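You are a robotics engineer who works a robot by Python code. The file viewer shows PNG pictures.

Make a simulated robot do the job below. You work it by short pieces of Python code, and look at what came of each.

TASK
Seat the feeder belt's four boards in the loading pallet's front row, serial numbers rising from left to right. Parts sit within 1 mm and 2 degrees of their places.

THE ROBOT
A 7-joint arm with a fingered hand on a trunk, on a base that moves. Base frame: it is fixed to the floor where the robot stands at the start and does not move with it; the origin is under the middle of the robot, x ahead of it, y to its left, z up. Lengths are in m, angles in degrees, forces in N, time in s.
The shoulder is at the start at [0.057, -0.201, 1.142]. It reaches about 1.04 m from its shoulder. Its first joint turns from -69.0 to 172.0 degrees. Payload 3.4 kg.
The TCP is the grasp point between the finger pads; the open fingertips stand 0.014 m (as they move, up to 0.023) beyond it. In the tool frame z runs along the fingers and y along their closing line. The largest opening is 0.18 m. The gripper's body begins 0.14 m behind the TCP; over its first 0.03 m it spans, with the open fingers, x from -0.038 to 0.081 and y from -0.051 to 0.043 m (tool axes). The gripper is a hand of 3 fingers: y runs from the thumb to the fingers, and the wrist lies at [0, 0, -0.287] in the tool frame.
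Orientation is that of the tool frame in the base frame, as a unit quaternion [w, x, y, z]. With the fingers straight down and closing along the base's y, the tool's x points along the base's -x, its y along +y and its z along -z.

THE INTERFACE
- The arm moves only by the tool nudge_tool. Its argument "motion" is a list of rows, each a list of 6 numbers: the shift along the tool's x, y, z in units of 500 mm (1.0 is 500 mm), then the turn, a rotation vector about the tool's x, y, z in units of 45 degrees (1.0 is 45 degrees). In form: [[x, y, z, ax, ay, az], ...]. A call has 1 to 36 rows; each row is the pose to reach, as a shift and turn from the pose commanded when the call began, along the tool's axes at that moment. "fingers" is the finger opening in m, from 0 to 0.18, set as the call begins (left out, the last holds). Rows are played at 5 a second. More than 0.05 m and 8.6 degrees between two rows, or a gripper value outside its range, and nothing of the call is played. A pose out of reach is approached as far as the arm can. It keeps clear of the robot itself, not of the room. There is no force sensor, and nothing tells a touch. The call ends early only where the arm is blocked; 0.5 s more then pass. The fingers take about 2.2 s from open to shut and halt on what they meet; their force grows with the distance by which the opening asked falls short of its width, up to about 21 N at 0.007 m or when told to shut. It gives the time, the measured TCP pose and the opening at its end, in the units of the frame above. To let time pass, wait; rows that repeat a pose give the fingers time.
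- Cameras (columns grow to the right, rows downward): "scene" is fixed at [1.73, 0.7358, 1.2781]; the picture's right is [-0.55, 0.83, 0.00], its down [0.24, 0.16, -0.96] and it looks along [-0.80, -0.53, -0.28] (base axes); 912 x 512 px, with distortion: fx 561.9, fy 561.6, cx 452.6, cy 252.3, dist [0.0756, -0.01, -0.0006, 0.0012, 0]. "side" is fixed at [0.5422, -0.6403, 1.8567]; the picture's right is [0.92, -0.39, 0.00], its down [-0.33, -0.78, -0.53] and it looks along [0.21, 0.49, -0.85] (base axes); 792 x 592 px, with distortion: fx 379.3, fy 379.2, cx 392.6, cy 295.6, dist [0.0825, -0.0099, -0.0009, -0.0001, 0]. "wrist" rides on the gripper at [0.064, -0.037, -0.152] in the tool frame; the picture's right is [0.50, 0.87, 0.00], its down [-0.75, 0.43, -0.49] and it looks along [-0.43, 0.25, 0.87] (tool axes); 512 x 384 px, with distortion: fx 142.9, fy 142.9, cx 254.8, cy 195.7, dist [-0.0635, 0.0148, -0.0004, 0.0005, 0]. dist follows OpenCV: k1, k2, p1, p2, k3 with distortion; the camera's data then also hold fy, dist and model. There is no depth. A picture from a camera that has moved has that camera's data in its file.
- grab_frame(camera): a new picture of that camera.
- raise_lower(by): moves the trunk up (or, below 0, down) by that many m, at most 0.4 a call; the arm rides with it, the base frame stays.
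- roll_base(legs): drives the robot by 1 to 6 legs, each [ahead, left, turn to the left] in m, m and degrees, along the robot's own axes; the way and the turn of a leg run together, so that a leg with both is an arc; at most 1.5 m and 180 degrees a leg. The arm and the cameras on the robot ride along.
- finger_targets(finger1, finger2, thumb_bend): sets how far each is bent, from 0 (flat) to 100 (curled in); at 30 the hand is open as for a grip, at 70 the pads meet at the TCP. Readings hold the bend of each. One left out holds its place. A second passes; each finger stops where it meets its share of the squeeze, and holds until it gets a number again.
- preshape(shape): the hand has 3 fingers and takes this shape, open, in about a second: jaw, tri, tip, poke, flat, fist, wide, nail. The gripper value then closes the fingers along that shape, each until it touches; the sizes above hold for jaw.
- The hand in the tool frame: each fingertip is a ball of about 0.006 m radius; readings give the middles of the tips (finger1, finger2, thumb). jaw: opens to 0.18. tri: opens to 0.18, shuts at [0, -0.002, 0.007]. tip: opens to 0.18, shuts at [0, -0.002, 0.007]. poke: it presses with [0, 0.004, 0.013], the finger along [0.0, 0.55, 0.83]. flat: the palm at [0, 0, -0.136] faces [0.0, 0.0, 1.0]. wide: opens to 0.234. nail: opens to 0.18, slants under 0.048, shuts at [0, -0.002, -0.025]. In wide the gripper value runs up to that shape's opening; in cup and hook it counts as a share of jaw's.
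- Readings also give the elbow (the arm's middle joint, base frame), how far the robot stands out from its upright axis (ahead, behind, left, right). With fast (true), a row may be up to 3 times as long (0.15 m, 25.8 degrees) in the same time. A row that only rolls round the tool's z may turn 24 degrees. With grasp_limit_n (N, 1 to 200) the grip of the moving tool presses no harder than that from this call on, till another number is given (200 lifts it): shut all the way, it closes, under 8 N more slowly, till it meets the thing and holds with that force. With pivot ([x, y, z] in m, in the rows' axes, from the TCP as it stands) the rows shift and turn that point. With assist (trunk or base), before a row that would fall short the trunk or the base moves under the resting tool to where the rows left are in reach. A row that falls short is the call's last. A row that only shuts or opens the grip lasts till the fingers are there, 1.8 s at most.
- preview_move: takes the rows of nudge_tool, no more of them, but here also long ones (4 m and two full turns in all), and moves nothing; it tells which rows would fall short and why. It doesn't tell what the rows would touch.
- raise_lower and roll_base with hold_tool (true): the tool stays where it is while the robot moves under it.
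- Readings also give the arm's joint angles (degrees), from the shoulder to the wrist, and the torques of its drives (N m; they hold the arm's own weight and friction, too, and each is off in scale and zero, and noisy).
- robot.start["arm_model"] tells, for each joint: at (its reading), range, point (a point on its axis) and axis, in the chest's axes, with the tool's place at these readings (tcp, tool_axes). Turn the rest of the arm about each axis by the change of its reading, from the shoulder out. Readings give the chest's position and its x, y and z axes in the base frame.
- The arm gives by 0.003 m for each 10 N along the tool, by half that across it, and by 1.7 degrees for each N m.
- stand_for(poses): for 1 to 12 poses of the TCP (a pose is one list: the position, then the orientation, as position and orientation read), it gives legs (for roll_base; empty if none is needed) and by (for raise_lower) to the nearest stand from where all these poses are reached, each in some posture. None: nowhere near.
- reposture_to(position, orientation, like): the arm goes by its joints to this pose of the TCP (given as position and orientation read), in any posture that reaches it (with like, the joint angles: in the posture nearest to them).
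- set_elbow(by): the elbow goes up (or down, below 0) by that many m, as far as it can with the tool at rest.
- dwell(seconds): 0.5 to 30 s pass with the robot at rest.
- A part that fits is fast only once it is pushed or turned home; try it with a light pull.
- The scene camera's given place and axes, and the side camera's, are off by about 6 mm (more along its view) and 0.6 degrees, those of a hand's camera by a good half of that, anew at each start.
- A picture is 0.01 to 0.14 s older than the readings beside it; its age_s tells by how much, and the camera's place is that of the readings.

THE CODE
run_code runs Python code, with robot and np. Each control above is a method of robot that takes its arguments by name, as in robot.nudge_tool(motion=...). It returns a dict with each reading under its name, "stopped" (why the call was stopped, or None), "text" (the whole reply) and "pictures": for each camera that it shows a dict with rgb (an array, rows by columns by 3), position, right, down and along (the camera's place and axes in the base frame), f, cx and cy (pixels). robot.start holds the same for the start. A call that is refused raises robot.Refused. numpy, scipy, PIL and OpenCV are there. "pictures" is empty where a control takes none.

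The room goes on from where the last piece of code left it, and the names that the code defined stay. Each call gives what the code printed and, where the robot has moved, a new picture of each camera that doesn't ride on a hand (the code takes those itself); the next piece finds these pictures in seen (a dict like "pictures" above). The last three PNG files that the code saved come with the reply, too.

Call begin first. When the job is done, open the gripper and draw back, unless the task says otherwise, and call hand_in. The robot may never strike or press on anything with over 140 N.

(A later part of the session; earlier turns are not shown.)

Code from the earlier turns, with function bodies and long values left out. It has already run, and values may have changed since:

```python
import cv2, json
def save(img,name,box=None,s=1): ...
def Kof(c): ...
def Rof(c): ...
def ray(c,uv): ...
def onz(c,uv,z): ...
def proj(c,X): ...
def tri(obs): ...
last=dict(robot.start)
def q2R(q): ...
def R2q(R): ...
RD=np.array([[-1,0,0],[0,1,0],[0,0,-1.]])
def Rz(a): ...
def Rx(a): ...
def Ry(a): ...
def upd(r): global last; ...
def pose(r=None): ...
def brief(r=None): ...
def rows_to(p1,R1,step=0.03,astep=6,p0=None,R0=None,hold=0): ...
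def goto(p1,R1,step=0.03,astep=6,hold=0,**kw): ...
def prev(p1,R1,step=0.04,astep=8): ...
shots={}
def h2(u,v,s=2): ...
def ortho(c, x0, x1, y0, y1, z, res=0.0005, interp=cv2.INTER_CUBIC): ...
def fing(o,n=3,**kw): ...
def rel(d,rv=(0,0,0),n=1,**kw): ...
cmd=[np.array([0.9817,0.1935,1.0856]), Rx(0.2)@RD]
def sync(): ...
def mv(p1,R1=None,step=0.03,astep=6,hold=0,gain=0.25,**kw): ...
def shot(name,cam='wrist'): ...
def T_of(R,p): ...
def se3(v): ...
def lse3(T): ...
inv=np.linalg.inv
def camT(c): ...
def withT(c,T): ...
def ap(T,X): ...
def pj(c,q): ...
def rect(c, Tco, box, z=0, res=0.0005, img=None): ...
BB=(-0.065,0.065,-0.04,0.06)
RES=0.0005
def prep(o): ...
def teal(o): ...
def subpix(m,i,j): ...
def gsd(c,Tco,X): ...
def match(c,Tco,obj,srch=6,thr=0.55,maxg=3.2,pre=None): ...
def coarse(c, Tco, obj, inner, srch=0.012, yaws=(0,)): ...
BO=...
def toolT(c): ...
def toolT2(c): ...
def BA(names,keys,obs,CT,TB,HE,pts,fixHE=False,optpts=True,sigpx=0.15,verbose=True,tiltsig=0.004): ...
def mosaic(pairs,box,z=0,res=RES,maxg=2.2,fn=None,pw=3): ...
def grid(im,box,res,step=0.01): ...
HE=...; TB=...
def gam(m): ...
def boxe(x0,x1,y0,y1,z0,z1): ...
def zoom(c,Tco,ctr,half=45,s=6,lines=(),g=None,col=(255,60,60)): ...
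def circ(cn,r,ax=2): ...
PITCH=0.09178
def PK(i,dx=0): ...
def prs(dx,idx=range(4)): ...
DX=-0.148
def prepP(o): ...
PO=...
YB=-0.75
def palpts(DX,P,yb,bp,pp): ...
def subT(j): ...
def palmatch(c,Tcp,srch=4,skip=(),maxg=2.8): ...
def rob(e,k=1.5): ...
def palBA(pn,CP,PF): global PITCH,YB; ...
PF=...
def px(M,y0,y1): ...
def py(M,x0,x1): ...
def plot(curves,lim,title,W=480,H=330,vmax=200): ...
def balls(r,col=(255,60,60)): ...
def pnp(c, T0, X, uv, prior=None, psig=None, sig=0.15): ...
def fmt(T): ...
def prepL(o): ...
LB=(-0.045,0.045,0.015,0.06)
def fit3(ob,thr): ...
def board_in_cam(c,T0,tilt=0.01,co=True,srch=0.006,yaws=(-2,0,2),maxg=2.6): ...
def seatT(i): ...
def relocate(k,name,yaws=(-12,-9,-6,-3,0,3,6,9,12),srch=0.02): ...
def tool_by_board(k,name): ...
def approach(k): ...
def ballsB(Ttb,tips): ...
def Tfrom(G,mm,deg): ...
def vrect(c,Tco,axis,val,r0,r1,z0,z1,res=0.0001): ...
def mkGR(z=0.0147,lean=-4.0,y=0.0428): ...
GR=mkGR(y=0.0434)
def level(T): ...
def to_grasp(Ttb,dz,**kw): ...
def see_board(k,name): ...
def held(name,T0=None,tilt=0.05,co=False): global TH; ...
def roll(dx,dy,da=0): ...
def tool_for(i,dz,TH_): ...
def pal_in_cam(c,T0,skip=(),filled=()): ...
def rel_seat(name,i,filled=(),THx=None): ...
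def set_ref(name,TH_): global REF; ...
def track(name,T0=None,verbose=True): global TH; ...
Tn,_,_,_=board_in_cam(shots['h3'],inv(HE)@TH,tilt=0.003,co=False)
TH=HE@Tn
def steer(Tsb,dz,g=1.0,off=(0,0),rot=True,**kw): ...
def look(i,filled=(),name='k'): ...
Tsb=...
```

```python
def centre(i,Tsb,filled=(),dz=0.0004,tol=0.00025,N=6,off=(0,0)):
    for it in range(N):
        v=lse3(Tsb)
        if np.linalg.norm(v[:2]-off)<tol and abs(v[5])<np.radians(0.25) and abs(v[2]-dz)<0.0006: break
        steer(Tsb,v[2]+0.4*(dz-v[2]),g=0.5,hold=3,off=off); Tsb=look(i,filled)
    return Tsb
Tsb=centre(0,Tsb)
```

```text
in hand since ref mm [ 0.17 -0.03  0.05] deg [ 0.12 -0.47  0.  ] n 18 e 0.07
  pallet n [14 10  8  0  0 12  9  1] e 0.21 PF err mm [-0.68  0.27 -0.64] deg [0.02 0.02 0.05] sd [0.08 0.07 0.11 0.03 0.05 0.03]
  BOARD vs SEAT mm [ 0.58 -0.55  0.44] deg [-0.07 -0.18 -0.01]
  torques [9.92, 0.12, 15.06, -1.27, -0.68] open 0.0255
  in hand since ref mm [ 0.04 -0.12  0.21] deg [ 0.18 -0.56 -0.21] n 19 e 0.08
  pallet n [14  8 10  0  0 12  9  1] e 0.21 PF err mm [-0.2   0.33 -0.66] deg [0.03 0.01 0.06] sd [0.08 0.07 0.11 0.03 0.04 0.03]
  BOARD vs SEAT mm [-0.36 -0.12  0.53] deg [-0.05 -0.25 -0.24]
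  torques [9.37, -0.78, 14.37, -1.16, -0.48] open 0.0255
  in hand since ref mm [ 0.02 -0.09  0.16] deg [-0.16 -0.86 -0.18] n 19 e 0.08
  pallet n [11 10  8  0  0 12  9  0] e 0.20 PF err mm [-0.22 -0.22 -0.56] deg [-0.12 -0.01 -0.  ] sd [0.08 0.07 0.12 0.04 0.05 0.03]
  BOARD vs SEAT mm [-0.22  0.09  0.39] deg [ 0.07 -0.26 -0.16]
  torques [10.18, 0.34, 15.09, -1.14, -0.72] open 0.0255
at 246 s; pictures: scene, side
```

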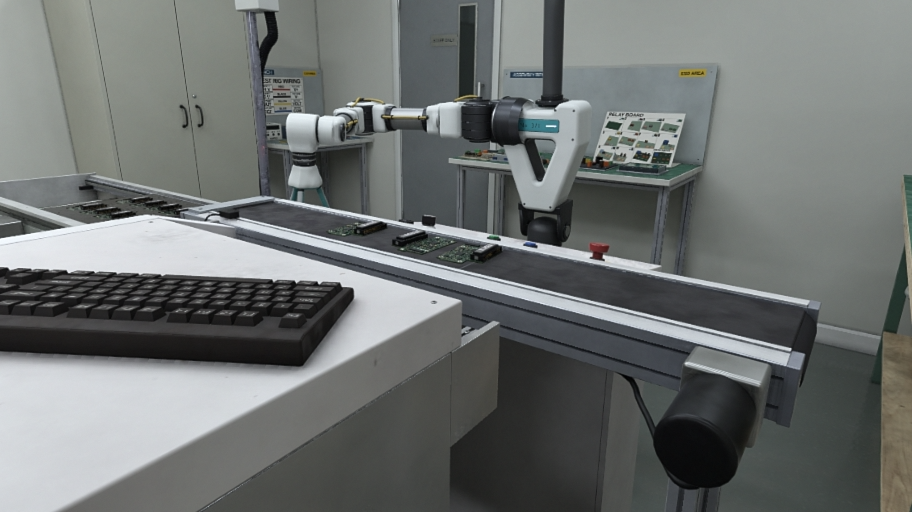

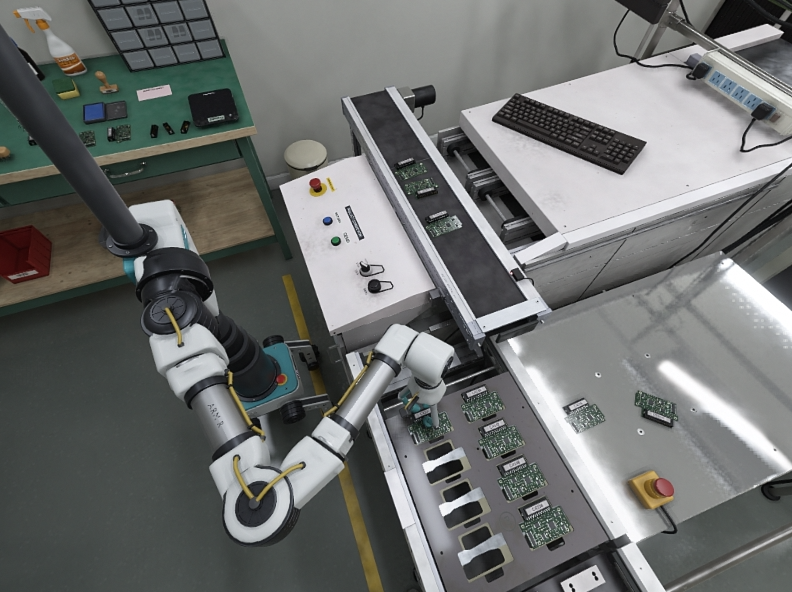

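```python
def seated(name,i,filled=(),tilt=0.05):
    c=shots[name]; Tc=toolT2(c)@HE
    T,n,e,sd=pal_in_cam(c,inv(Tc)@PF,skip=(4+i,),filled=filled)
    Ts=T@T_of(Rz(YB),[DX,-PITCH*i,0])
    Tb,m,e2,sd2=board_in_cam(c,Ts,tilt=tilt,co=False)
    print(name,'pocket',i,'n',n.sum(),m,'BOARD vs SEAT',fmt(inv(Ts)@Tb),'sd',np.round(sd2*np.array([1000]*3+[57.3]*3),2))
    return inv(Ts)@Tb
fing(0.037,5); print(last['opening'],last['fingertips'],last['joint torques'][:5]); shot('k'); seated('k',0)
mv(cmd[0]+[0,0,0.004],step=0.002,gain=0)
mv(cmd[0]+[0,0,0.022],step=0.008,fingers=0.045,gain=0)
mv([0.735,-0.44,0.905],RD,fingers=0.16,hold=6); shot('v0'); seated('v0',0)
save(zoom(shots['v0'],inv(HE),[0.01,-0.02,0.04],90,5),'a.png')
```

```text
0.0367 [[0.0205, 0.0131, 0.0068], [-0.0201, 0.0121, 0.0073], [0.0006, -0.0251, 0.0085]] [9.45, 0.55, 13.96, -1.57, -0.67]
k pocket 0 n 51 14 BOARD vs SEAT mm [-0.08 -0.16 -0.09] deg [0.19 0.01 0.15] sd [0.13 0.09 0.38 0.55 0.44 0.14]
v0 pocket 0 n 88 40 BOARD vs SEAT mm [-0.04 -0.25 -0.07] deg [-0.46  0.15 -0.01] sd [0.07 0.06 0.32 0.51 0.35 0.09]
at 252 s; pictures: scene, side, a.png
```

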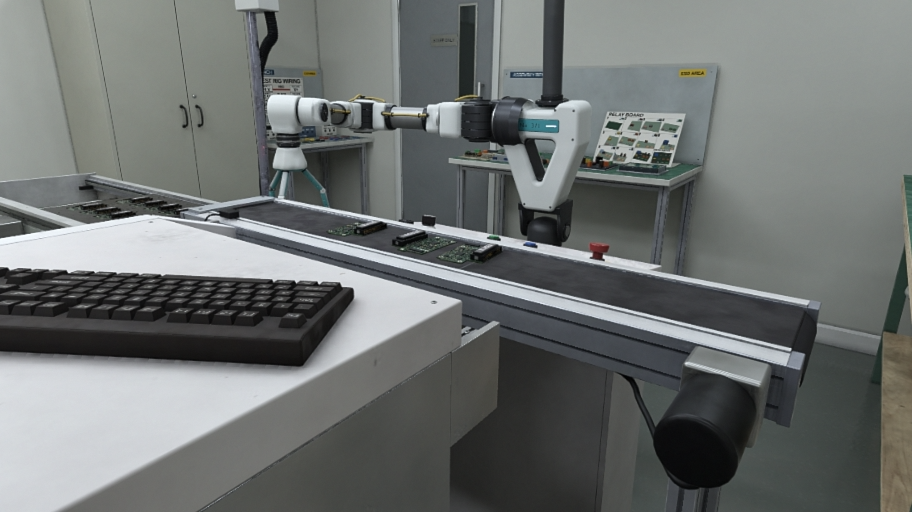

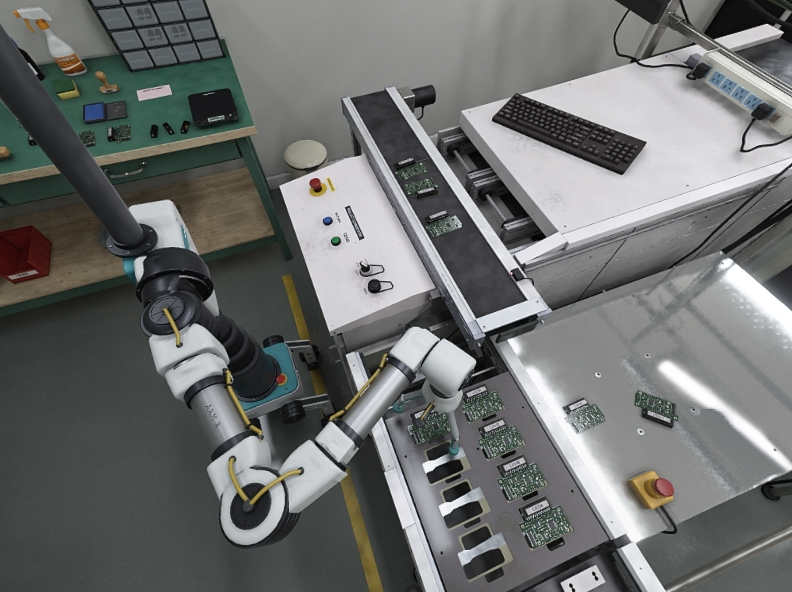

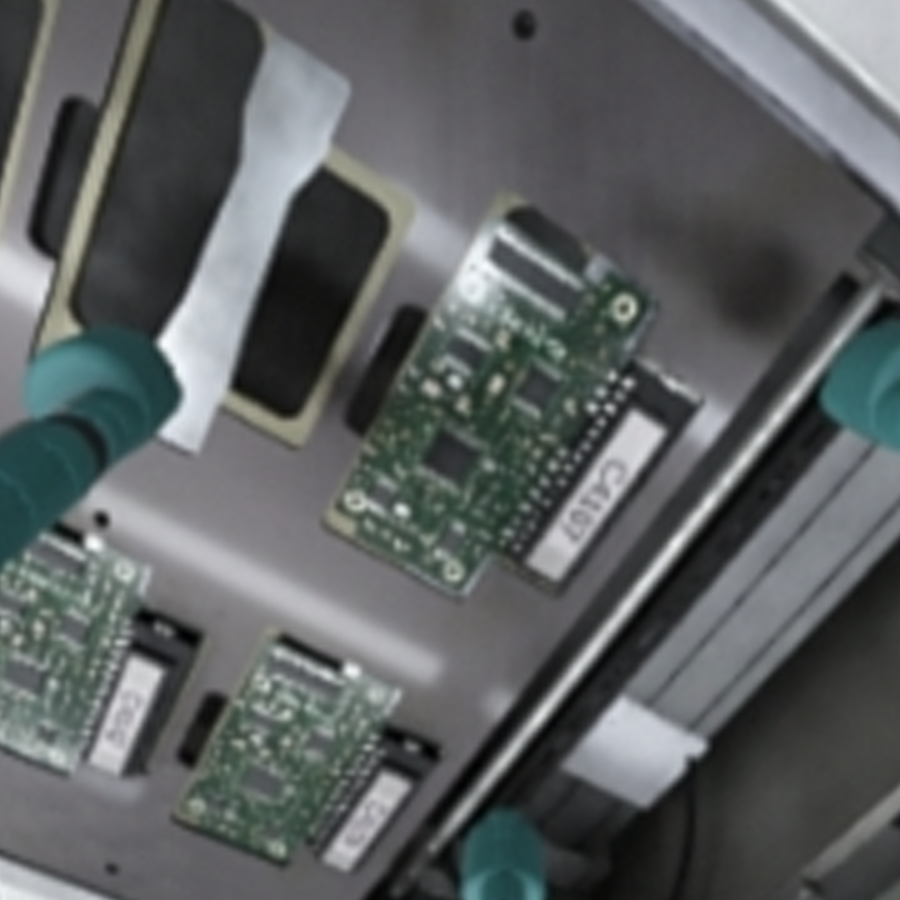

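```python
def approach(k):
    Tg=level(TB[k])@GR
    mv(Tg[:3,3]+[0,0,0.04],Tg[:3,:3],fingers=0.044,hold=3,astep=8)
    Ttb=see_board(k,'g1')
    to_grasp(Ttb,0.008,step=0.008,hold=2)
    Ttb=see_board(k,'g2'); 
    to_grasp(Ttb,0.002,step=0.003,hold=2)
    Ttb=see_board(k,'g3'); t0=np.array(last['joint torques'])
    to_grasp(Ttb,0.0,step=0.003,hold=2)
    Ttb=see_board(k,'g4'); print('torque change',np.round(np.array(last['joint torques'])-t0,2))
    return Ttb
mv([0.76,-0.42,1.09],RD,fingers=0.06)
prev([0.977,0.055,1.07],Rx(-4)@RD)
r=mv([0.96,0.05,1.09],RD); brief()
assert not r.get('bad')
Ttb=approach('14'); brief()
save(zoom(shots['g4'],inv(HE),[0,0,0],70,6),'a.png')
```

```text
every row is in reach
fingertips at the last pose, as now bent (base frame): [[0.948, 0.072, 1.062], [1.01, 0.072, 1.062], [0.979, 0.018, 1.065]]
t 259.3 p [0.9611 0.0498 1.0913] rot [-0.11  0.    0.11] open 0.0586 stop None elbow [0.6703, -0.1489, 1.2612] J [108.8, 7.2, -77.3, 56.6, 93.3, -109.2, -38.8]
g1 n 22 e 0.06 board mm [ 979.72    9.9  1010.61] deg [ 0.01 -0.12  0.76] | tool off mm [ 1.28  0.07 39.18] deg [0.08 0.28 0.03] balls [[-25.7, 57.4, 45.3], [22.7, 57.6, 44.2], [-1.4, 15.8, 47.7]]
g2 n 21 e 0.08 board mm [ 980.13    9.38 1010.68] deg [ 0.04 -0.09  0.74] | tool off mm [-0.46  1.2   8.59] deg [0.04 0.19 0.01] balls [[-28.5, 58.8, 13.8], [21.0, 58.7, 13.6], [-3.1, 16.9, 17.1]]
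g3 n 20 e 0.09 board mm [ 979.55    9.85 1011.3 ] deg [ 0.02 -0.12  0.78] | tool off mm [ 0.39 -0.69  1.36] deg [0.07 0.24 0.02] balls [[-27.7, 56.9, 6.6], [21.8, 56.8, 6.4], [-2.3, 15.0, 9.9]]
g4 n 21 e 0.06 board mm [ 979.32    9.76 1011.32] deg [ 0.04 -0.11  0.82] | tool off mm [-0.42  0.32  0.11] deg [ 0.02  0.21 -0.06] balls [[-28.4, 58.0, 5.3], [21.1, 57.8, 5.1], [-3.1, 16.1, 8.6]]
torque change [ 0.02 -0.48 -0.2  -0.3   0.08 -0.09 -0.05]
t 263.8 p [0.9752 0.055  1.0246] rot [-3.78  0.05  1.49] open 0.0438 stop None elbow [0.6743, -0.1316, 1.2398] J [103.6, 4.9, -82.5, 55.3, 89.7, -104.6, -41.2]
at 264 s; pictures: scene, side, a.png
```

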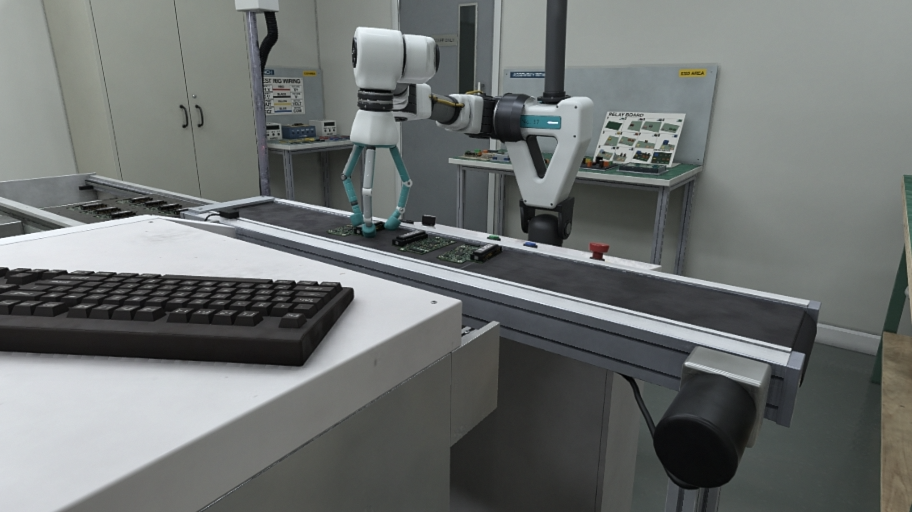

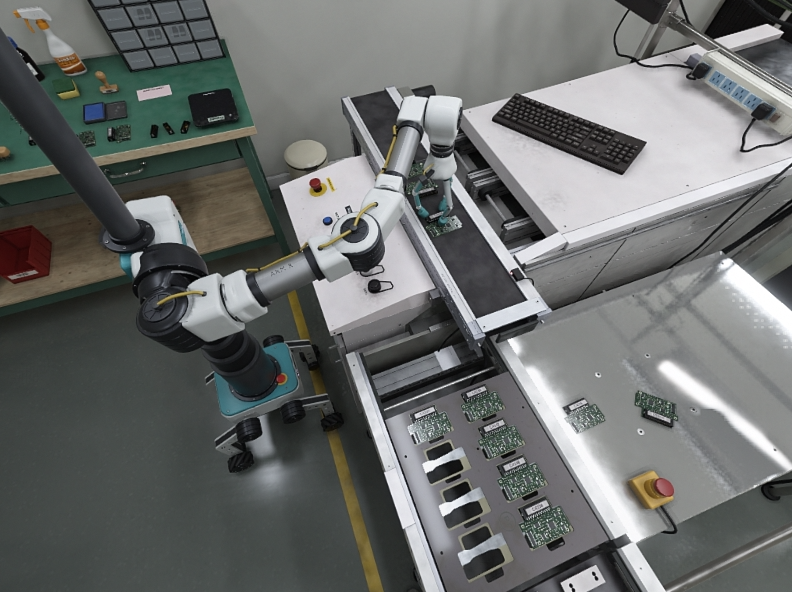

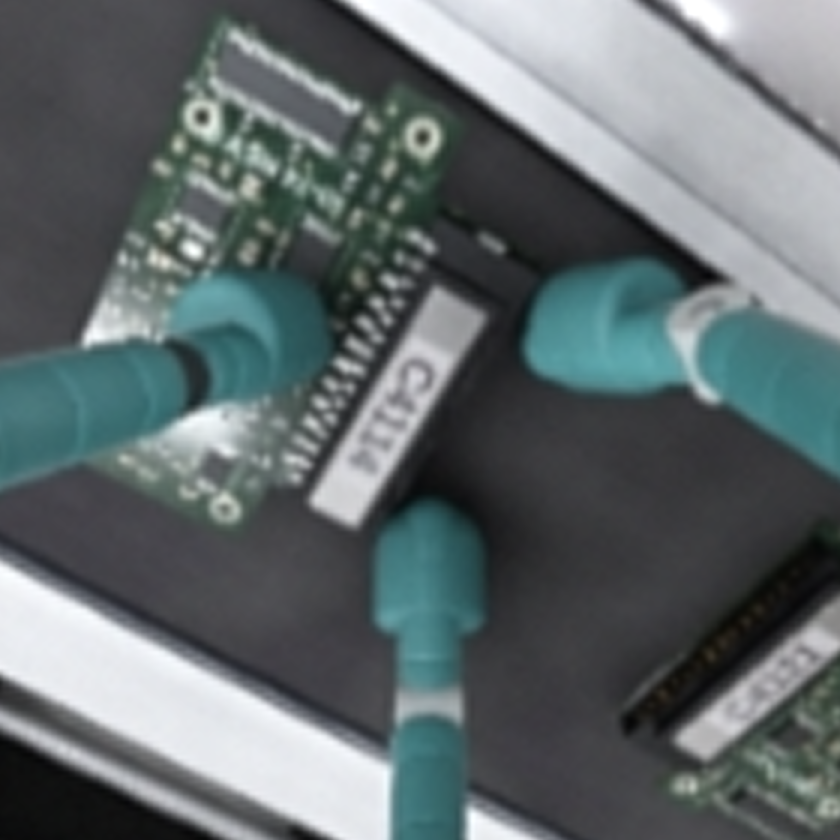

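```python
def wiggle(n=1):
    R0=cmd[1].copy()
    for k in range(n):
        rows=[]
        for j in range(30):
            d=np.array([0.003*np.sin(j*2*np.pi/10),0.003*np.sin(j*2*np.pi/15),0.004*(1-np.cos(j*2*np.pi/6))]) if j<29 else np.zeros(3)
            rows.append([float(x) for x in np.r_[R0.T@d/0.5,0,0,0]])
        upd(robot.nudge_tool(motion=rows)); 
        if held('h2') is None: return False
    return True
def grip(k):
    global TH
    for o in (0.036,0.024):
        fing(o,6); Ttb=see_board(k,'g5'); print(o,last['opening'])
    upd(robot.dwell(seconds=1.5)); Ttb=see_board(k,'g5')
    TH=Ttb.copy(); held('h0')
    for dz in (0.004,0.004):
        mv(cmd[0]+[0,0,dz],step=0.002,hold=2,gain=0); held('h1')
    wiggle(3)
grip('14')
save(zoom(shots['h2'],inv(HE),[0,0,0],70,6),'a.png')
```

```text
g5 n 19 e 0.07 board mm [ 979.23   10.13 1011.21] deg [-0.01 -0.1   0.81] | tool off mm [-0.42 -0.04  0.24] deg [ 0.07  0.23 -0.05] balls [[-25.3, 55.7, 4.6], [18.7, 55.7, 4.4], [-3.3, 18.0, 8.8]]
0.036 0.0367
g5 n 19 e 0.07 board mm [ 979.59    9.5  1011.56] deg [-0.05 -0.11  0.15] | tool off mm [-0.16 -0.01 -0.04] deg [0.08 0.18 0.65] balls [[-13.4, 51.6, 7.8], [5.7, 52.6, 6.9], [-3.9, 22.9, 7.7]]
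0.024 0.0253
g5 n 19 e 0.06 board mm [ 979.61    9.45 1011.54] deg [-0.01 -0.09 -0.05] | tool off mm [-0.14  0.03 -0.11] deg [0.07 0.17 0.85] balls [[-13.9, 52.6, 8.0], [4.2, 52.2, 7.2], [-4.0, 23.0, 7.6]]
h0 n 19 e 0.06 in hand mm [ 0.15 -0.03  0.08] deg [-0.01 -0.21 -0.84] open 0.0255 balls [[-13.9, 52.6, 8.0], [4.2, 52.2, 7.1], [-4.0, 23.0, 7.6]]
h1 n 18 e 0.07 in hand mm [ 0.08 -0.12 -0.21] deg [-0.9   0.27 -0.55] open 0.0246 balls [[-13.9, 52.4, 7.3], [7.0, 51.9, 7.6], [-3.6, 22.7, 7.1]]
h1 n 19 e 0.05 in hand mm [0.41 0.17 0.5 ] deg [-1.69 -0.94 -0.35] open 0.0256 balls [[-13.9, 52.0, 7.6], [6.1, 51.8, 7.0], [-2.8, 21.9, 7.6]]
h2 n 19 e 0.06 in hand mm [ 0.39  0.01 -0.61] deg [-0.75 -0.73 -0.29] open 0.0254 balls [[-16.7, 52.5, 8.7], [8.7, 53.4, 8.2], [-4.0, 22.5, 7.5]]
h2 n 19 e 0.08 in hand mm [-0.16  0.12 -0.83] deg [-0.79  0.57 -1.07] open 0.0262 balls [[-17.1, 52.8, 7.0], [9.1, 52.5, 7.7], [-4.0, 21.8, 9.1]]
h2 n 20 e 0.09 in hand mm [ 0.17  0.37 -1.29] deg [-0.2   0.8  -0.44] open 0.0256 balls [[-15.0, 51.5, 7.6], [6.0, 51.9, 8.4], [-4.2, 21.7, 9.3]]
at 293 s; pictures: scene, side, a.png
```

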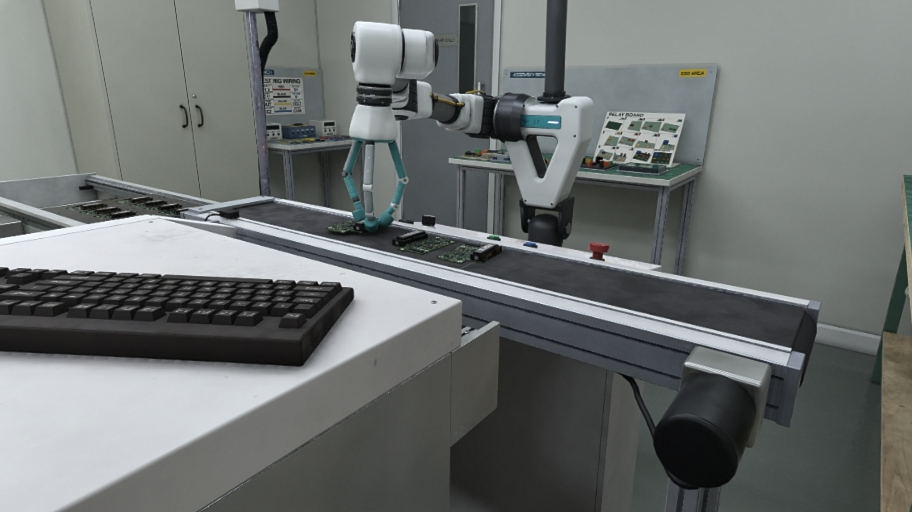

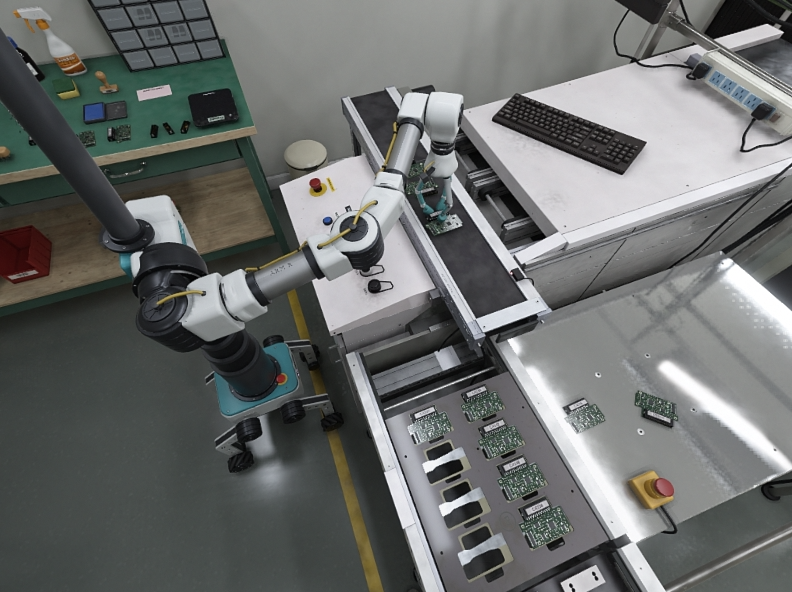

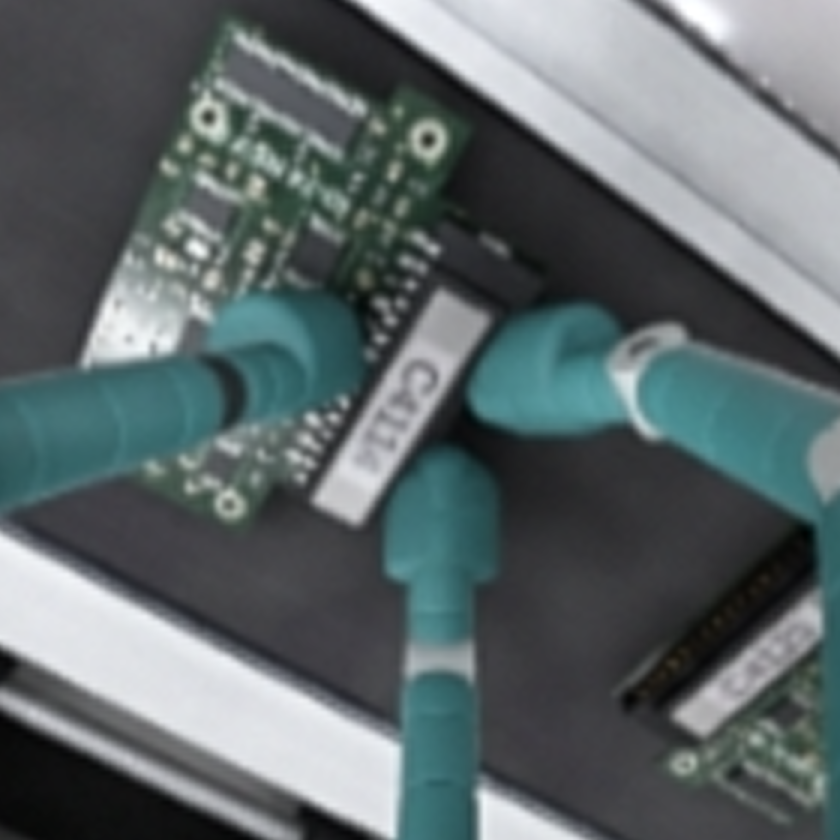

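```python
for k in range(5):
    upd(robot.dwell(seconds=1.0)); held('h2'); print(last['bend'],last['fingertips'])
```

```text
h2 n 19 e 0.06 in hand mm [ 0.21  0.48 -1.73] deg [ 0.74  0.88 -0.36] open 0.0255 balls [[-15.0, 51.5, 7.2], [6.0, 51.9, 8.0], [-4.2, 21.7, 9.4]]
[67.0, 67.0, 63.0] [[0.0113, 0.0086, 0.0062], [-0.0097, 0.0088, 0.0057], [0.0007, -0.0213, 0.0066]]
h2 n 19 e 0.07 in hand mm [ 0.2   0.48 -1.72] deg [ 0.77  0.89 -0.36] open 0.0255 balls [[-14.9, 51.5, 7.1], [6.0, 51.9, 7.9], [-4.2, 21.8, 9.4]]
[67.0, 67.0, 63.0] [[0.0113, 0.0086, 0.0062], [-0.0097, 0.0088, 0.0057], [0.0007, -0.0213, 0.0066]]
h2 n 19 e 0.07 in hand mm [ 0.2   0.48 -1.72] deg [ 0.78  0.91 -0.37] open 0.0255 balls [[-15.0, 51.5, 7.1], [6.0, 51.9, 7.9], [-4.2, 21.8, 9.4]]
[67.0, 67.0, 63.0] [[0.0113, 0.0086, 0.0062], [-0.0097, 0.0088, 0.0057], [0.0007, -0.0213, 0.0066]]
h2 n 18 e 0.05 in hand mm [ 0.26  0.15 -1.26] deg [-0.05  1.02 -0.2 ] open 0.0234 balls [[-14.9, 51.8, 7.4], [6.1, 52.1, 8.2], [-2.8, 21.9, 7.5]]
[67.0, 67.0, 64.0] [[0.0113, 0.0086, 0.0062], [-0.0097, 0.0088, 0.0057], [-0.0007, -0.0212, 0.0083]]
h2 n 19 e 0.06 in hand mm [-0.05  0.36 -1.54] deg [ 0.4   0.26 -1.2 ] open 0.0244 balls [[-14.3, 51.4, 7.6], [5.6, 52.0, 8.0], [-3.3, 23.2, 9.0]]
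[67.0, 67.0, 64.0] [[0.0102, 0.0086, 0.0061], [-0.0097, 0.0088, 0.0057], [-0.0002, -0.0198, 0.0069]]
at 298 s; pictures: scene, side
```

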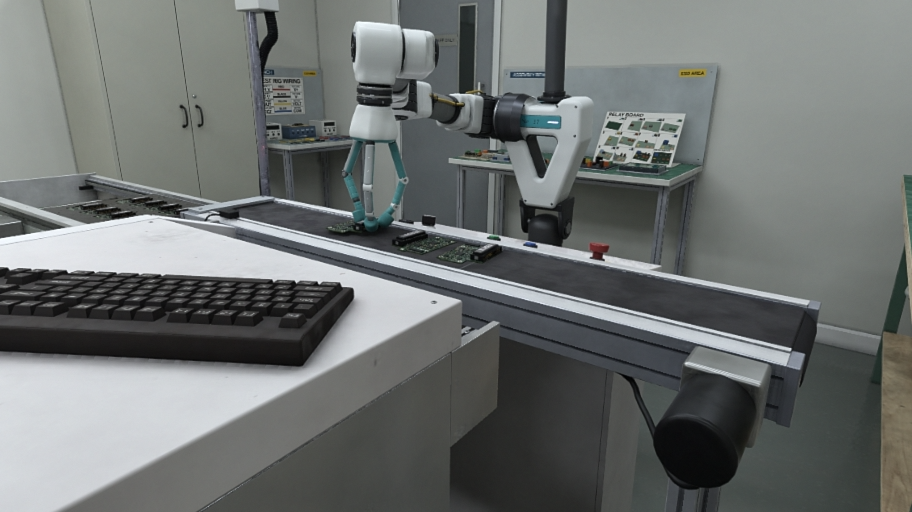

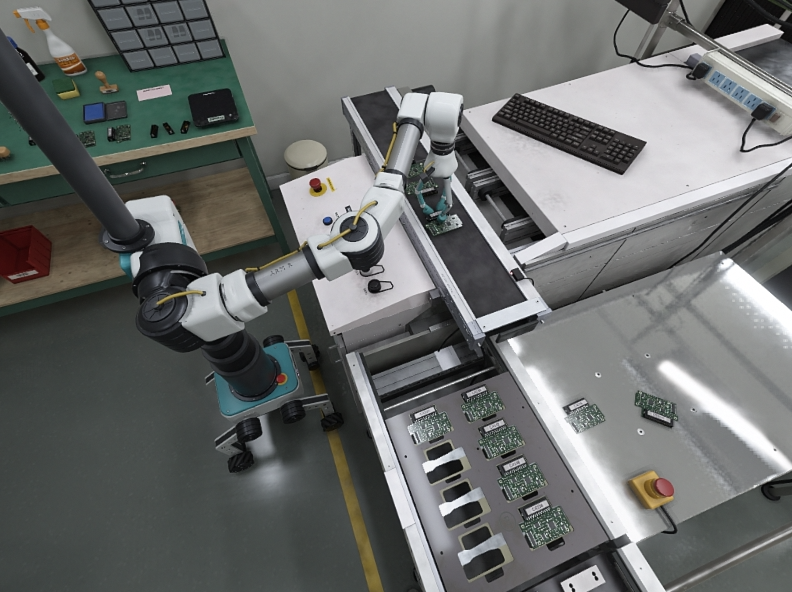

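```python
mv(cmd[0]-[0,0,0.0068],step=0.002,hold=2,gain=0); held('h1')
fing(0.038,5)
Ttb=see_board('14','g1'); to_grasp(Ttb,0.0,hold=2)
Ttb=see_board('14','g2'); 
def ft(f,t):
    r=upd(robot.finger_targets(finger1=f,finger2=f,thumb_bend=t)); print('ft',f,t,r['bend'],r['opening'],r['fingertips'],r['stopped'])
ft(63,62.5); Ttb=see_board('14','g3')
ft(65,64); Ttb=see_board('14','g3')
upd(robot.dwell(seconds=1.5)); Ttb=see_board('14','g3'); print(last['bend'],last['opening'])
```

```text
h1 n 20 e 0.07 in hand mm [ 0.35  0.16 -1.59] deg [-0.08 -0.32 -0.51] open 0.024 balls [[-14.3, 52.3, 8.5], [7.0, 54.0, 7.9], [-3.5, 21.9, 8.9]]
g1 n 19 e 0.06 board mm [ 980.27   10.08 1010.84] deg [-0.01 -0.09  0.28] | tool off mm [-0.3  -0.23  1.52] deg [0.13 0.18 0.48] balls [[-25.7, 55.5, 7.3], [17.6, 55.6, 6.8], [-3.6, 18.0, 9.1]]
g2 n 19 e 0.05 board mm [ 979.99    9.24 1011.42] deg [ 0.   -0.1   0.36] | tool off mm [ 0.42 -0.32  0.04] deg [ 0.08  0.25 -0.08] balls [[-24.4, 55.6, 5.8], [18.9, 55.3, 5.2], [-2.7, 17.9, 7.6]]
ft 63 62.5 [63.0, 63.0, 62.0] 0.0251 [[0.0188, 0.0117, 0.007], [-0.0192, 0.0104, 0.0062], [0.0011, -0.0242, 0.0064]] None
g3 n 19 e 0.05 board mm [ 980.15    9.25 1011.49] deg [ 0.   -0.07  0.3 ] | tool off mm [ 0.12 -0.46 -0.17] deg [ 0.08  0.22 -0.03] balls [[-21.6, 54.6, 5.3], [16.4, 53.3, 6.1], [-3.9, 18.8, 8.3]]
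ft 65 64 [65.0, 65.0, 64.0] 0.0186 [[0.0145, 0.0091, 0.0073], [-0.014, 0.0095, 0.0066], [0.0003, -0.0212, 0.0066]] None
g3 n 19 e 0.06 board mm [ 980.2     8.62 1011.44] deg [-0.06 -0.1   0.32] | tool off mm [ 0.1   0.41 -0.16] deg [ 0.19  0.26 -0.  ] balls [[-17.4, 52.8, 5.3], [11.1, 53.2, 5.9], [-3.2, 22.6, 8.0]]
g3 n 19 e 0.06 board mm [ 980.29    8.06 1011.29] deg [ 0.01 -0.11  0.51] | tool off mm [-0.01  0.76  0.  ] deg [ 0.11  0.3  -0.24] balls [[-17.3, 53.2, 5.4], [11.2, 53.5, 5.9], [-3.2, 23.0, 8.1]]
[65.0, 65.0, 64.0] 0.0185
at 306 s; pictures: scene, side
```

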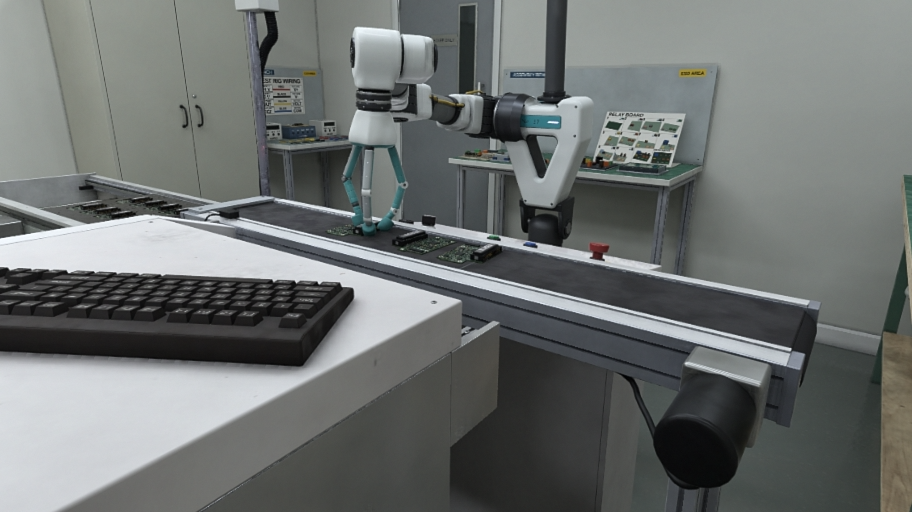

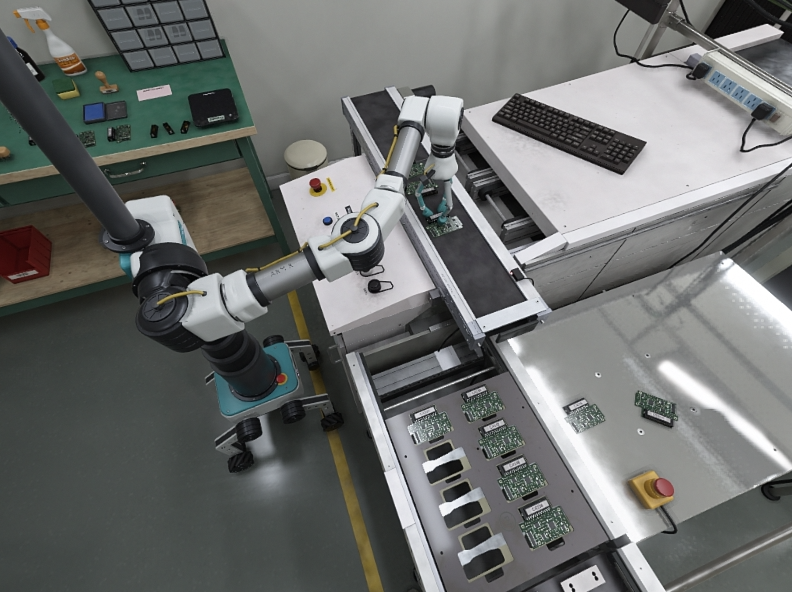

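```python
TH=Ttb.copy(); held('h0')
for dz in (0.004,0.004):
    mv(cmd[0]+[0,0,dz],step=0.002,hold=2,gain=0); held('h1')
wiggle(3); print(last['bend'],last['fingertips'])
upd(robot.dwell(seconds=4)); held('h2')
```

```text
h0 n 19 e 0.06 in hand mm [ 0.03 -0.76 -0.03] deg [ 0.08 -0.35  0.26] open 0.0185 balls [[-17.2, 53.3, 5.3], [11.3, 53.6, 5.8], [-3.2, 23.0, 8.0]]
h1 n 19 e 0.07 in hand mm [-0.09 -0.84  0.09] deg [-0.16  0.29  0.08] open 0.0186 balls [[-16.5, 52.6, 5.9], [11.1, 53.7, 6.0], [-2.6, 22.1, 7.8]]
h1 n 19 e 0.05 in hand mm [-0.01 -0.8   0.09] deg [-0.21  0.07  0.22] open 0.0186 balls [[-16.4, 52.6, 6.0], [11.3, 52.6, 5.1], [-2.6, 22.1, 7.9]]
h2 n 19 e 0.05 in hand mm [-0.02 -0.78  0.17] deg [-0.09  0.11  0.27] open 0.0186 balls [[-16.3, 52.6, 5.8], [11.4, 52.6, 4.9], [-2.6, 22.1, 7.8]]
h2 n 20 e 0.05 in hand mm [ 0.01 -0.81  0.12] deg [-0.19  0.06  0.23] open 0.0186 balls [[-16.4, 52.6, 6.0], [11.3, 52.6, 5.0], [-2.6, 22.1, 7.8]]
h2 n 20 e 0.05 in hand mm [ 0.03 -0.82  0.11] deg [-0.23  0.05  0.23] open 0.0186 balls [[-16.4, 52.6, 6.0], [11.3, 52.6, 5.1], [-2.6, 22.1, 7.9]]
[65.0, 66.0, 64.0] [[0.0136, 0.0084, 0.0066], [-0.0141, 0.0086, 0.0076], [-0.0003, -0.0221, 0.0068]]
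h2 n 20 e 0.05 in hand mm [ 0.04 -0.82  0.11] deg [-0.23  0.04  0.23] open 0.0186 balls [[-16.4, 52.6, 6.0], [11.3, 52.6, 5.1], [-2.6, 22.1, 7.9]]
at 332 s; pictures: scene, side
```

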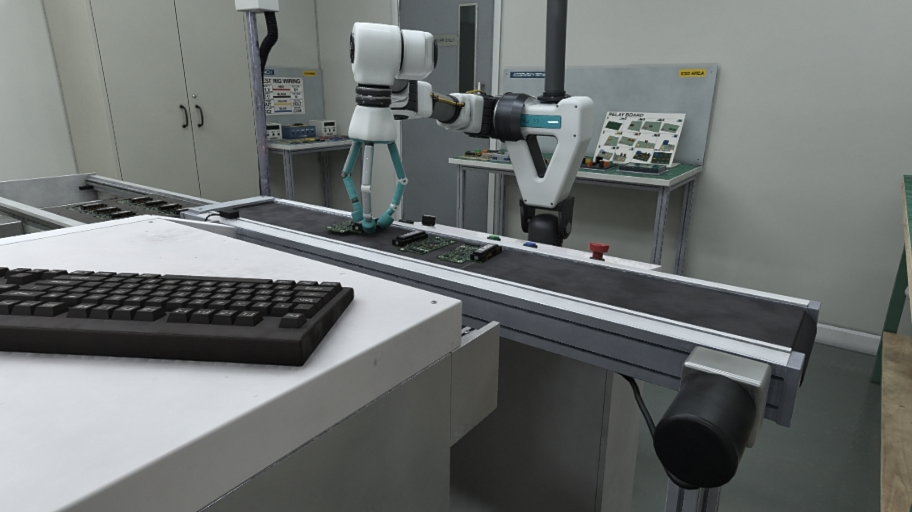

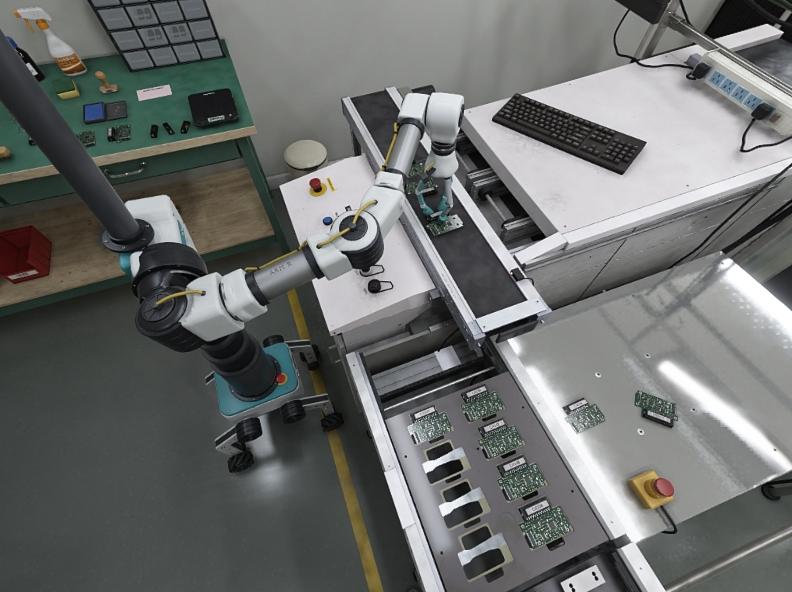

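```python
set_ref('h2',TH)
def chk(name='h5'):
    shot(name); t=track(name); assert t is not None
    assert np.linalg.norm(lse3(inv(REF[2])@TH)[:3])<0.0015
mv([cmd[0][0],cmd[0][1],1.075],step=0.008); chk()
r=mv([0.96,-0.30,1.075],step=0.02); chk()
def over_pocket(i,filled):
    r=mv([0.86,-0.44,1.07],step=0.02); chk()
    Tt=tool_for(i,0.02,TH)
    mv([0.75,Tt[1,3],0.94],Tt[:3,:3],step=0.02); chk()
    mv(Tt[:3,3],Tt[:3,:3],step=0.015,hold=2); brief()
    Tsb=look(i,filled)
    steer(Tsb,0.009); Tsb=look(i,filled)
    steer(Tsb,0.005,g=0.6); Tsb=look(i,filled)
    return Tsb
Tsb=over_pocket(1,(0,))
save(shots['k']['rgb'],'a.png',None,2)
```

```text
in hand since ref mm [-0.01  0.03  0.07] deg [-0.08  0.05  0.02] n 21 e 0.03
  in hand since ref mm [0.04 0.03 0.24] deg [ 0.03 -0.22  0.05] n 20 e 0.07
  in hand since ref mm [0.09 0.04 0.14] deg [0.06 0.   0.11] n 19 e 0.06
  in hand since ref mm [ 0.05 -0.01  0.24] deg [-0.23  0.31  0.03] n 19 e 0.07
t 345.6 p [ 0.7135 -0.504   0.8825] rot [-4.13  0.14 -2.41] open 0.0184 stop None elbow [0.3451, -0.5081, 1.1867] J [86.1, 86.1, -84.8, 107.1, 84.6, -89.1, -66.8]
  in hand since ref mm [ 0.08 -0.    0.37] deg [-0.16  0.03  0.06] n 18 e 0.07
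  pallet n [ 5 14  6 11  0  0 13 11] e 0.21 PF err mm [ 0.5  -0.88 -0.93] deg [-0.12  0.06 -0.07] sd [0.12 0.06 0.16 0.03 0.06 0.03]
  BOARD vs SEAT mm [-1.9   0.98 20.58] deg [-0.39  0.19 -0.05]
  torques [10.05, 2.82, 15.82, -1.5, -0.75] open 0.0184
  in hand since ref mm [0.11 0.03 0.27] deg [ 0.2  -0.06  0.23] n 18 e 0.07
  pallet n [ 6 10  6  7  0  0 12  9] e 0.18 PF err mm [-0.21 -0.67 -0.58] deg [-0.05  0.16 -0.07] sd [0.12 0.06 0.15 0.03 0.06 0.03]
  BOARD vs SEAT mm [ 2.05 -0.43  9.52] deg [ 0.35 -0.32  0.18]
  torques [9.43, 4.8, 15.6, -1.26, -0.8] open 0.0184
  in hand since ref mm [ 0.11 -0.    0.28] deg [-0.02 -0.01  0.13] n 17 e 0.07
  pallet n [ 4 13  8  8  0  0 12  9] e 0.23 PF err mm [-0.17  0.06 -0.83] deg [-0.11  0.21 -0.11] sd [0.12 0.06 0.15 0.03 0.05 0.03]
  BOARD vs SEAT mm [ 0.87 -1.18  4.89] deg [ 0.1  -0.23  0.04]
  torques [9.41, 3.77, 15.41, -1.49, -0.78] open 0.0184
at 348 s; pictures: scene, side, a.png
```

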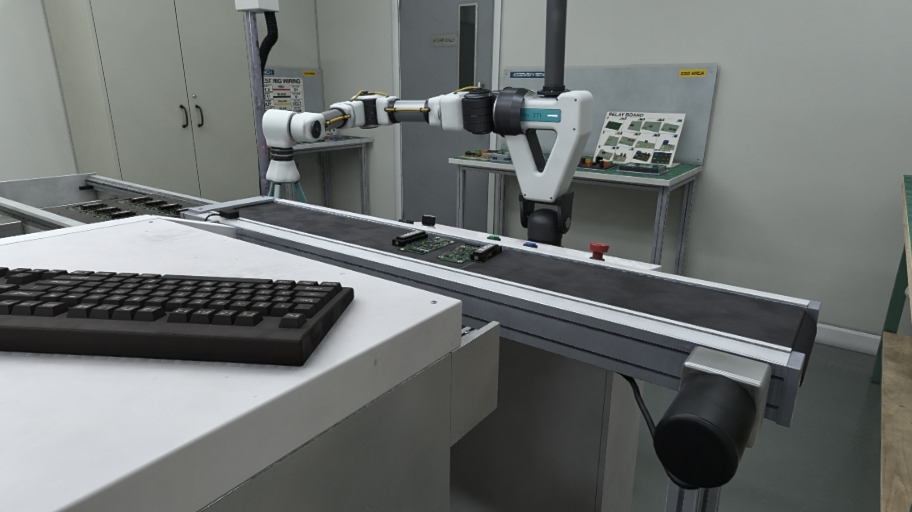

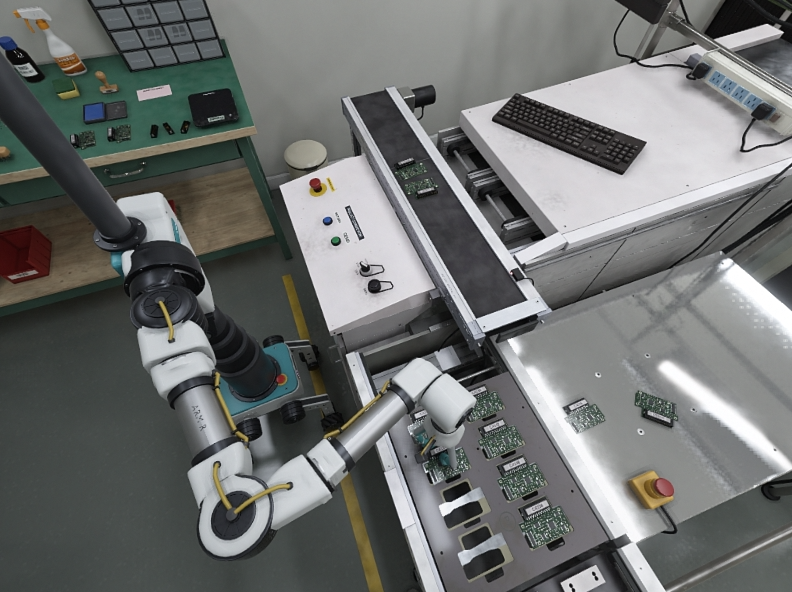

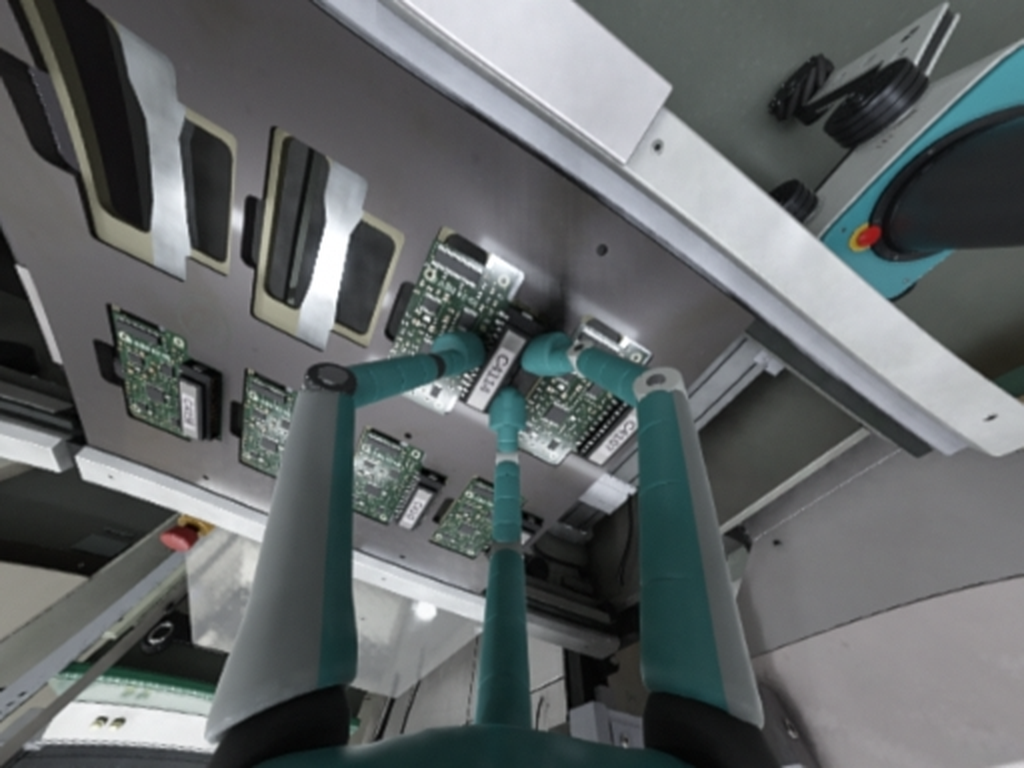

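```python
import io,contextlib
def look(i,filled=(),name='k'):
    shot(name)
    with contextlib.redirect_stdout(io.StringIO()):
        t=track(name); Tsb,_=rel_seat(name,i,filled)
    assert t is not None
    print('SEAT',fmt(Tsb),'| hand',fmt(inv(REF[2])@TH),'| tq',last['joint torques'][:4]); return Tsb
Tsb=centre(1,Tsb,(0,),dz=0.0045,tol=0.00035)
v=lse3(Tsb)
if np.linalg.norm(v[:2])<0.0005:
    print('down')
    for dz in (0.0032,0.002):
        steer(Tsb,dz,g=0.4); Tsb=look(1,(0,))
```

```text
SEAT mm [ 0.83 -0.8   4.93] deg [ 0.12 -0.25  0.06] | hand mm [0.11 0.   0.27] deg [-0.   -0.01  0.14] | tq [9.94, 4.74, 15.64, -1.17]
SEAT mm [ 0.13 -0.41  4.31] deg [-0.17  0.29  0.07] | hand mm [0.09 0.02 0.34] deg [-0.03  0.05  0.15] | tq [9.59, 4.54, 15.48, -1.32]
SEAT mm [-0.08  0.15  4.69] deg [-0.15  0.35  0.07] | hand mm [0.08 0.01 0.36] deg [-0.04  0.04  0.15] | tq [9.76, 4.59, 15.46, -1.14]
down
SEAT mm [-0.99 -0.1   3.38] deg [ 0.38 -0.02 -0.42] | hand mm [0.09 0.02 0.3 ] deg [0.14 0.02 0.21] | tq [9.32, 3.86, 15.39, -1.6]
SEAT mm [-0.05 -0.18  1.45] deg [ 0.33 -0.38 -0.04] | hand mm [ 0.09 -0.    0.25] deg [ 0.25 -0.09  0.09] | tq [9.82, 3.73, 15.86, -1.5]
at 352 s; pictures: scene, side
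```

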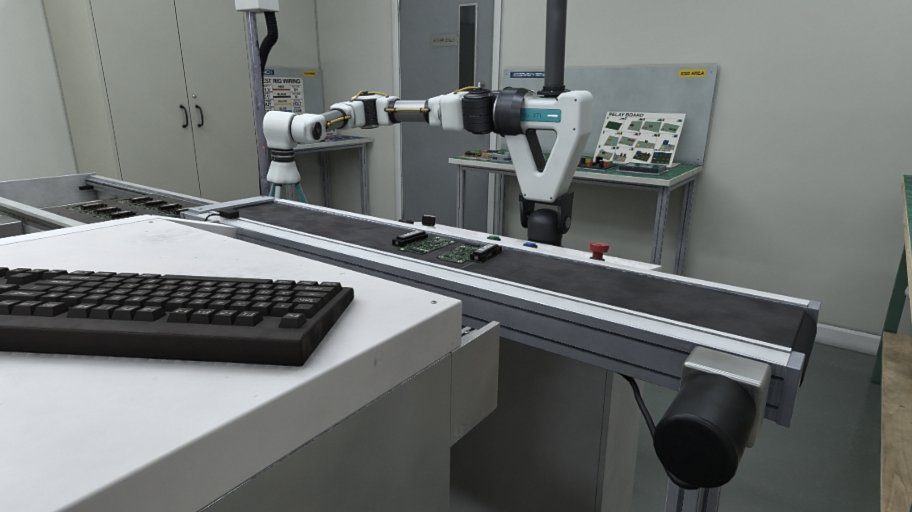

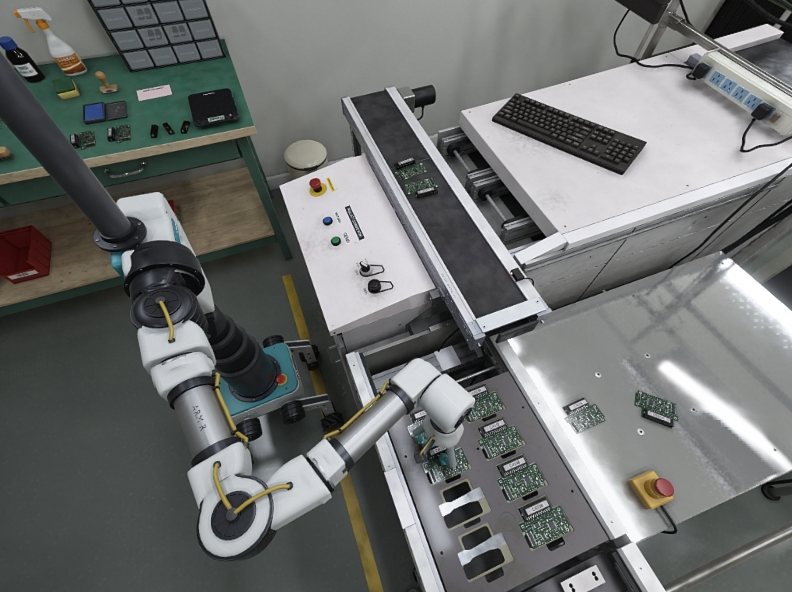

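```python
steer(Tsb,0.0008,g=0.3,rot=False); Tsb=look(1,(0,))
v=lse3(Tsb)
if np.linalg.norm(v[:2])>0.0003: Tsb=centre(1,Tsb,(0,),dz=v[2],tol=0.0003,N=4)
print(ballsB(TH,last['fingertips']))
```

```text
SEAT mm [0.01 1.69 2.03] deg [-1.19  0.59 -0.  ] | hand mm [-0.1   1.76  0.5 ] deg [-1.28  0.86  0.15] | tq [8.86, 4.02, 13.97, -0.97]
SEAT mm [0.14 1.82 3.17] deg [-1.77  0.46  0.19] | hand mm [-0.09  2.21  0.97] deg [-2.34  1.02  0.41] | tq [8.65, 4.74, 14.1, -1.33]
SEAT mm [0.23 1.28 2.45] deg [-0.96  0.11 -0.  ] | hand mm [-0.11  2.45  0.96] deg [-2.32  0.73  0.23] | tq [9.19, 3.98, 14.83, -1.55]
SEAT mm [-0.32  0.19  1.73] deg [ 0.24 -0.18  0.08] | hand mm [-0.14  2.6   0.92] deg [-1.79  0.68  0.28] | tq [8.98, 5.08, 14.57, -1.84]
SEAT mm [-0.09  0.22  1.96] deg [ 0.26 -0.02  0.09] | hand mm [-0.15  2.62  0.89] deg [-1.78  0.71  0.32] | tq [9.02, 3.96, 14.51, -1.35]
[[-20.8, 53.1, 4.6], [15.7, 52.2, 4.9], [-2.4, 22.1, 6.9]]
at 357 s; pictures: scene, side
```

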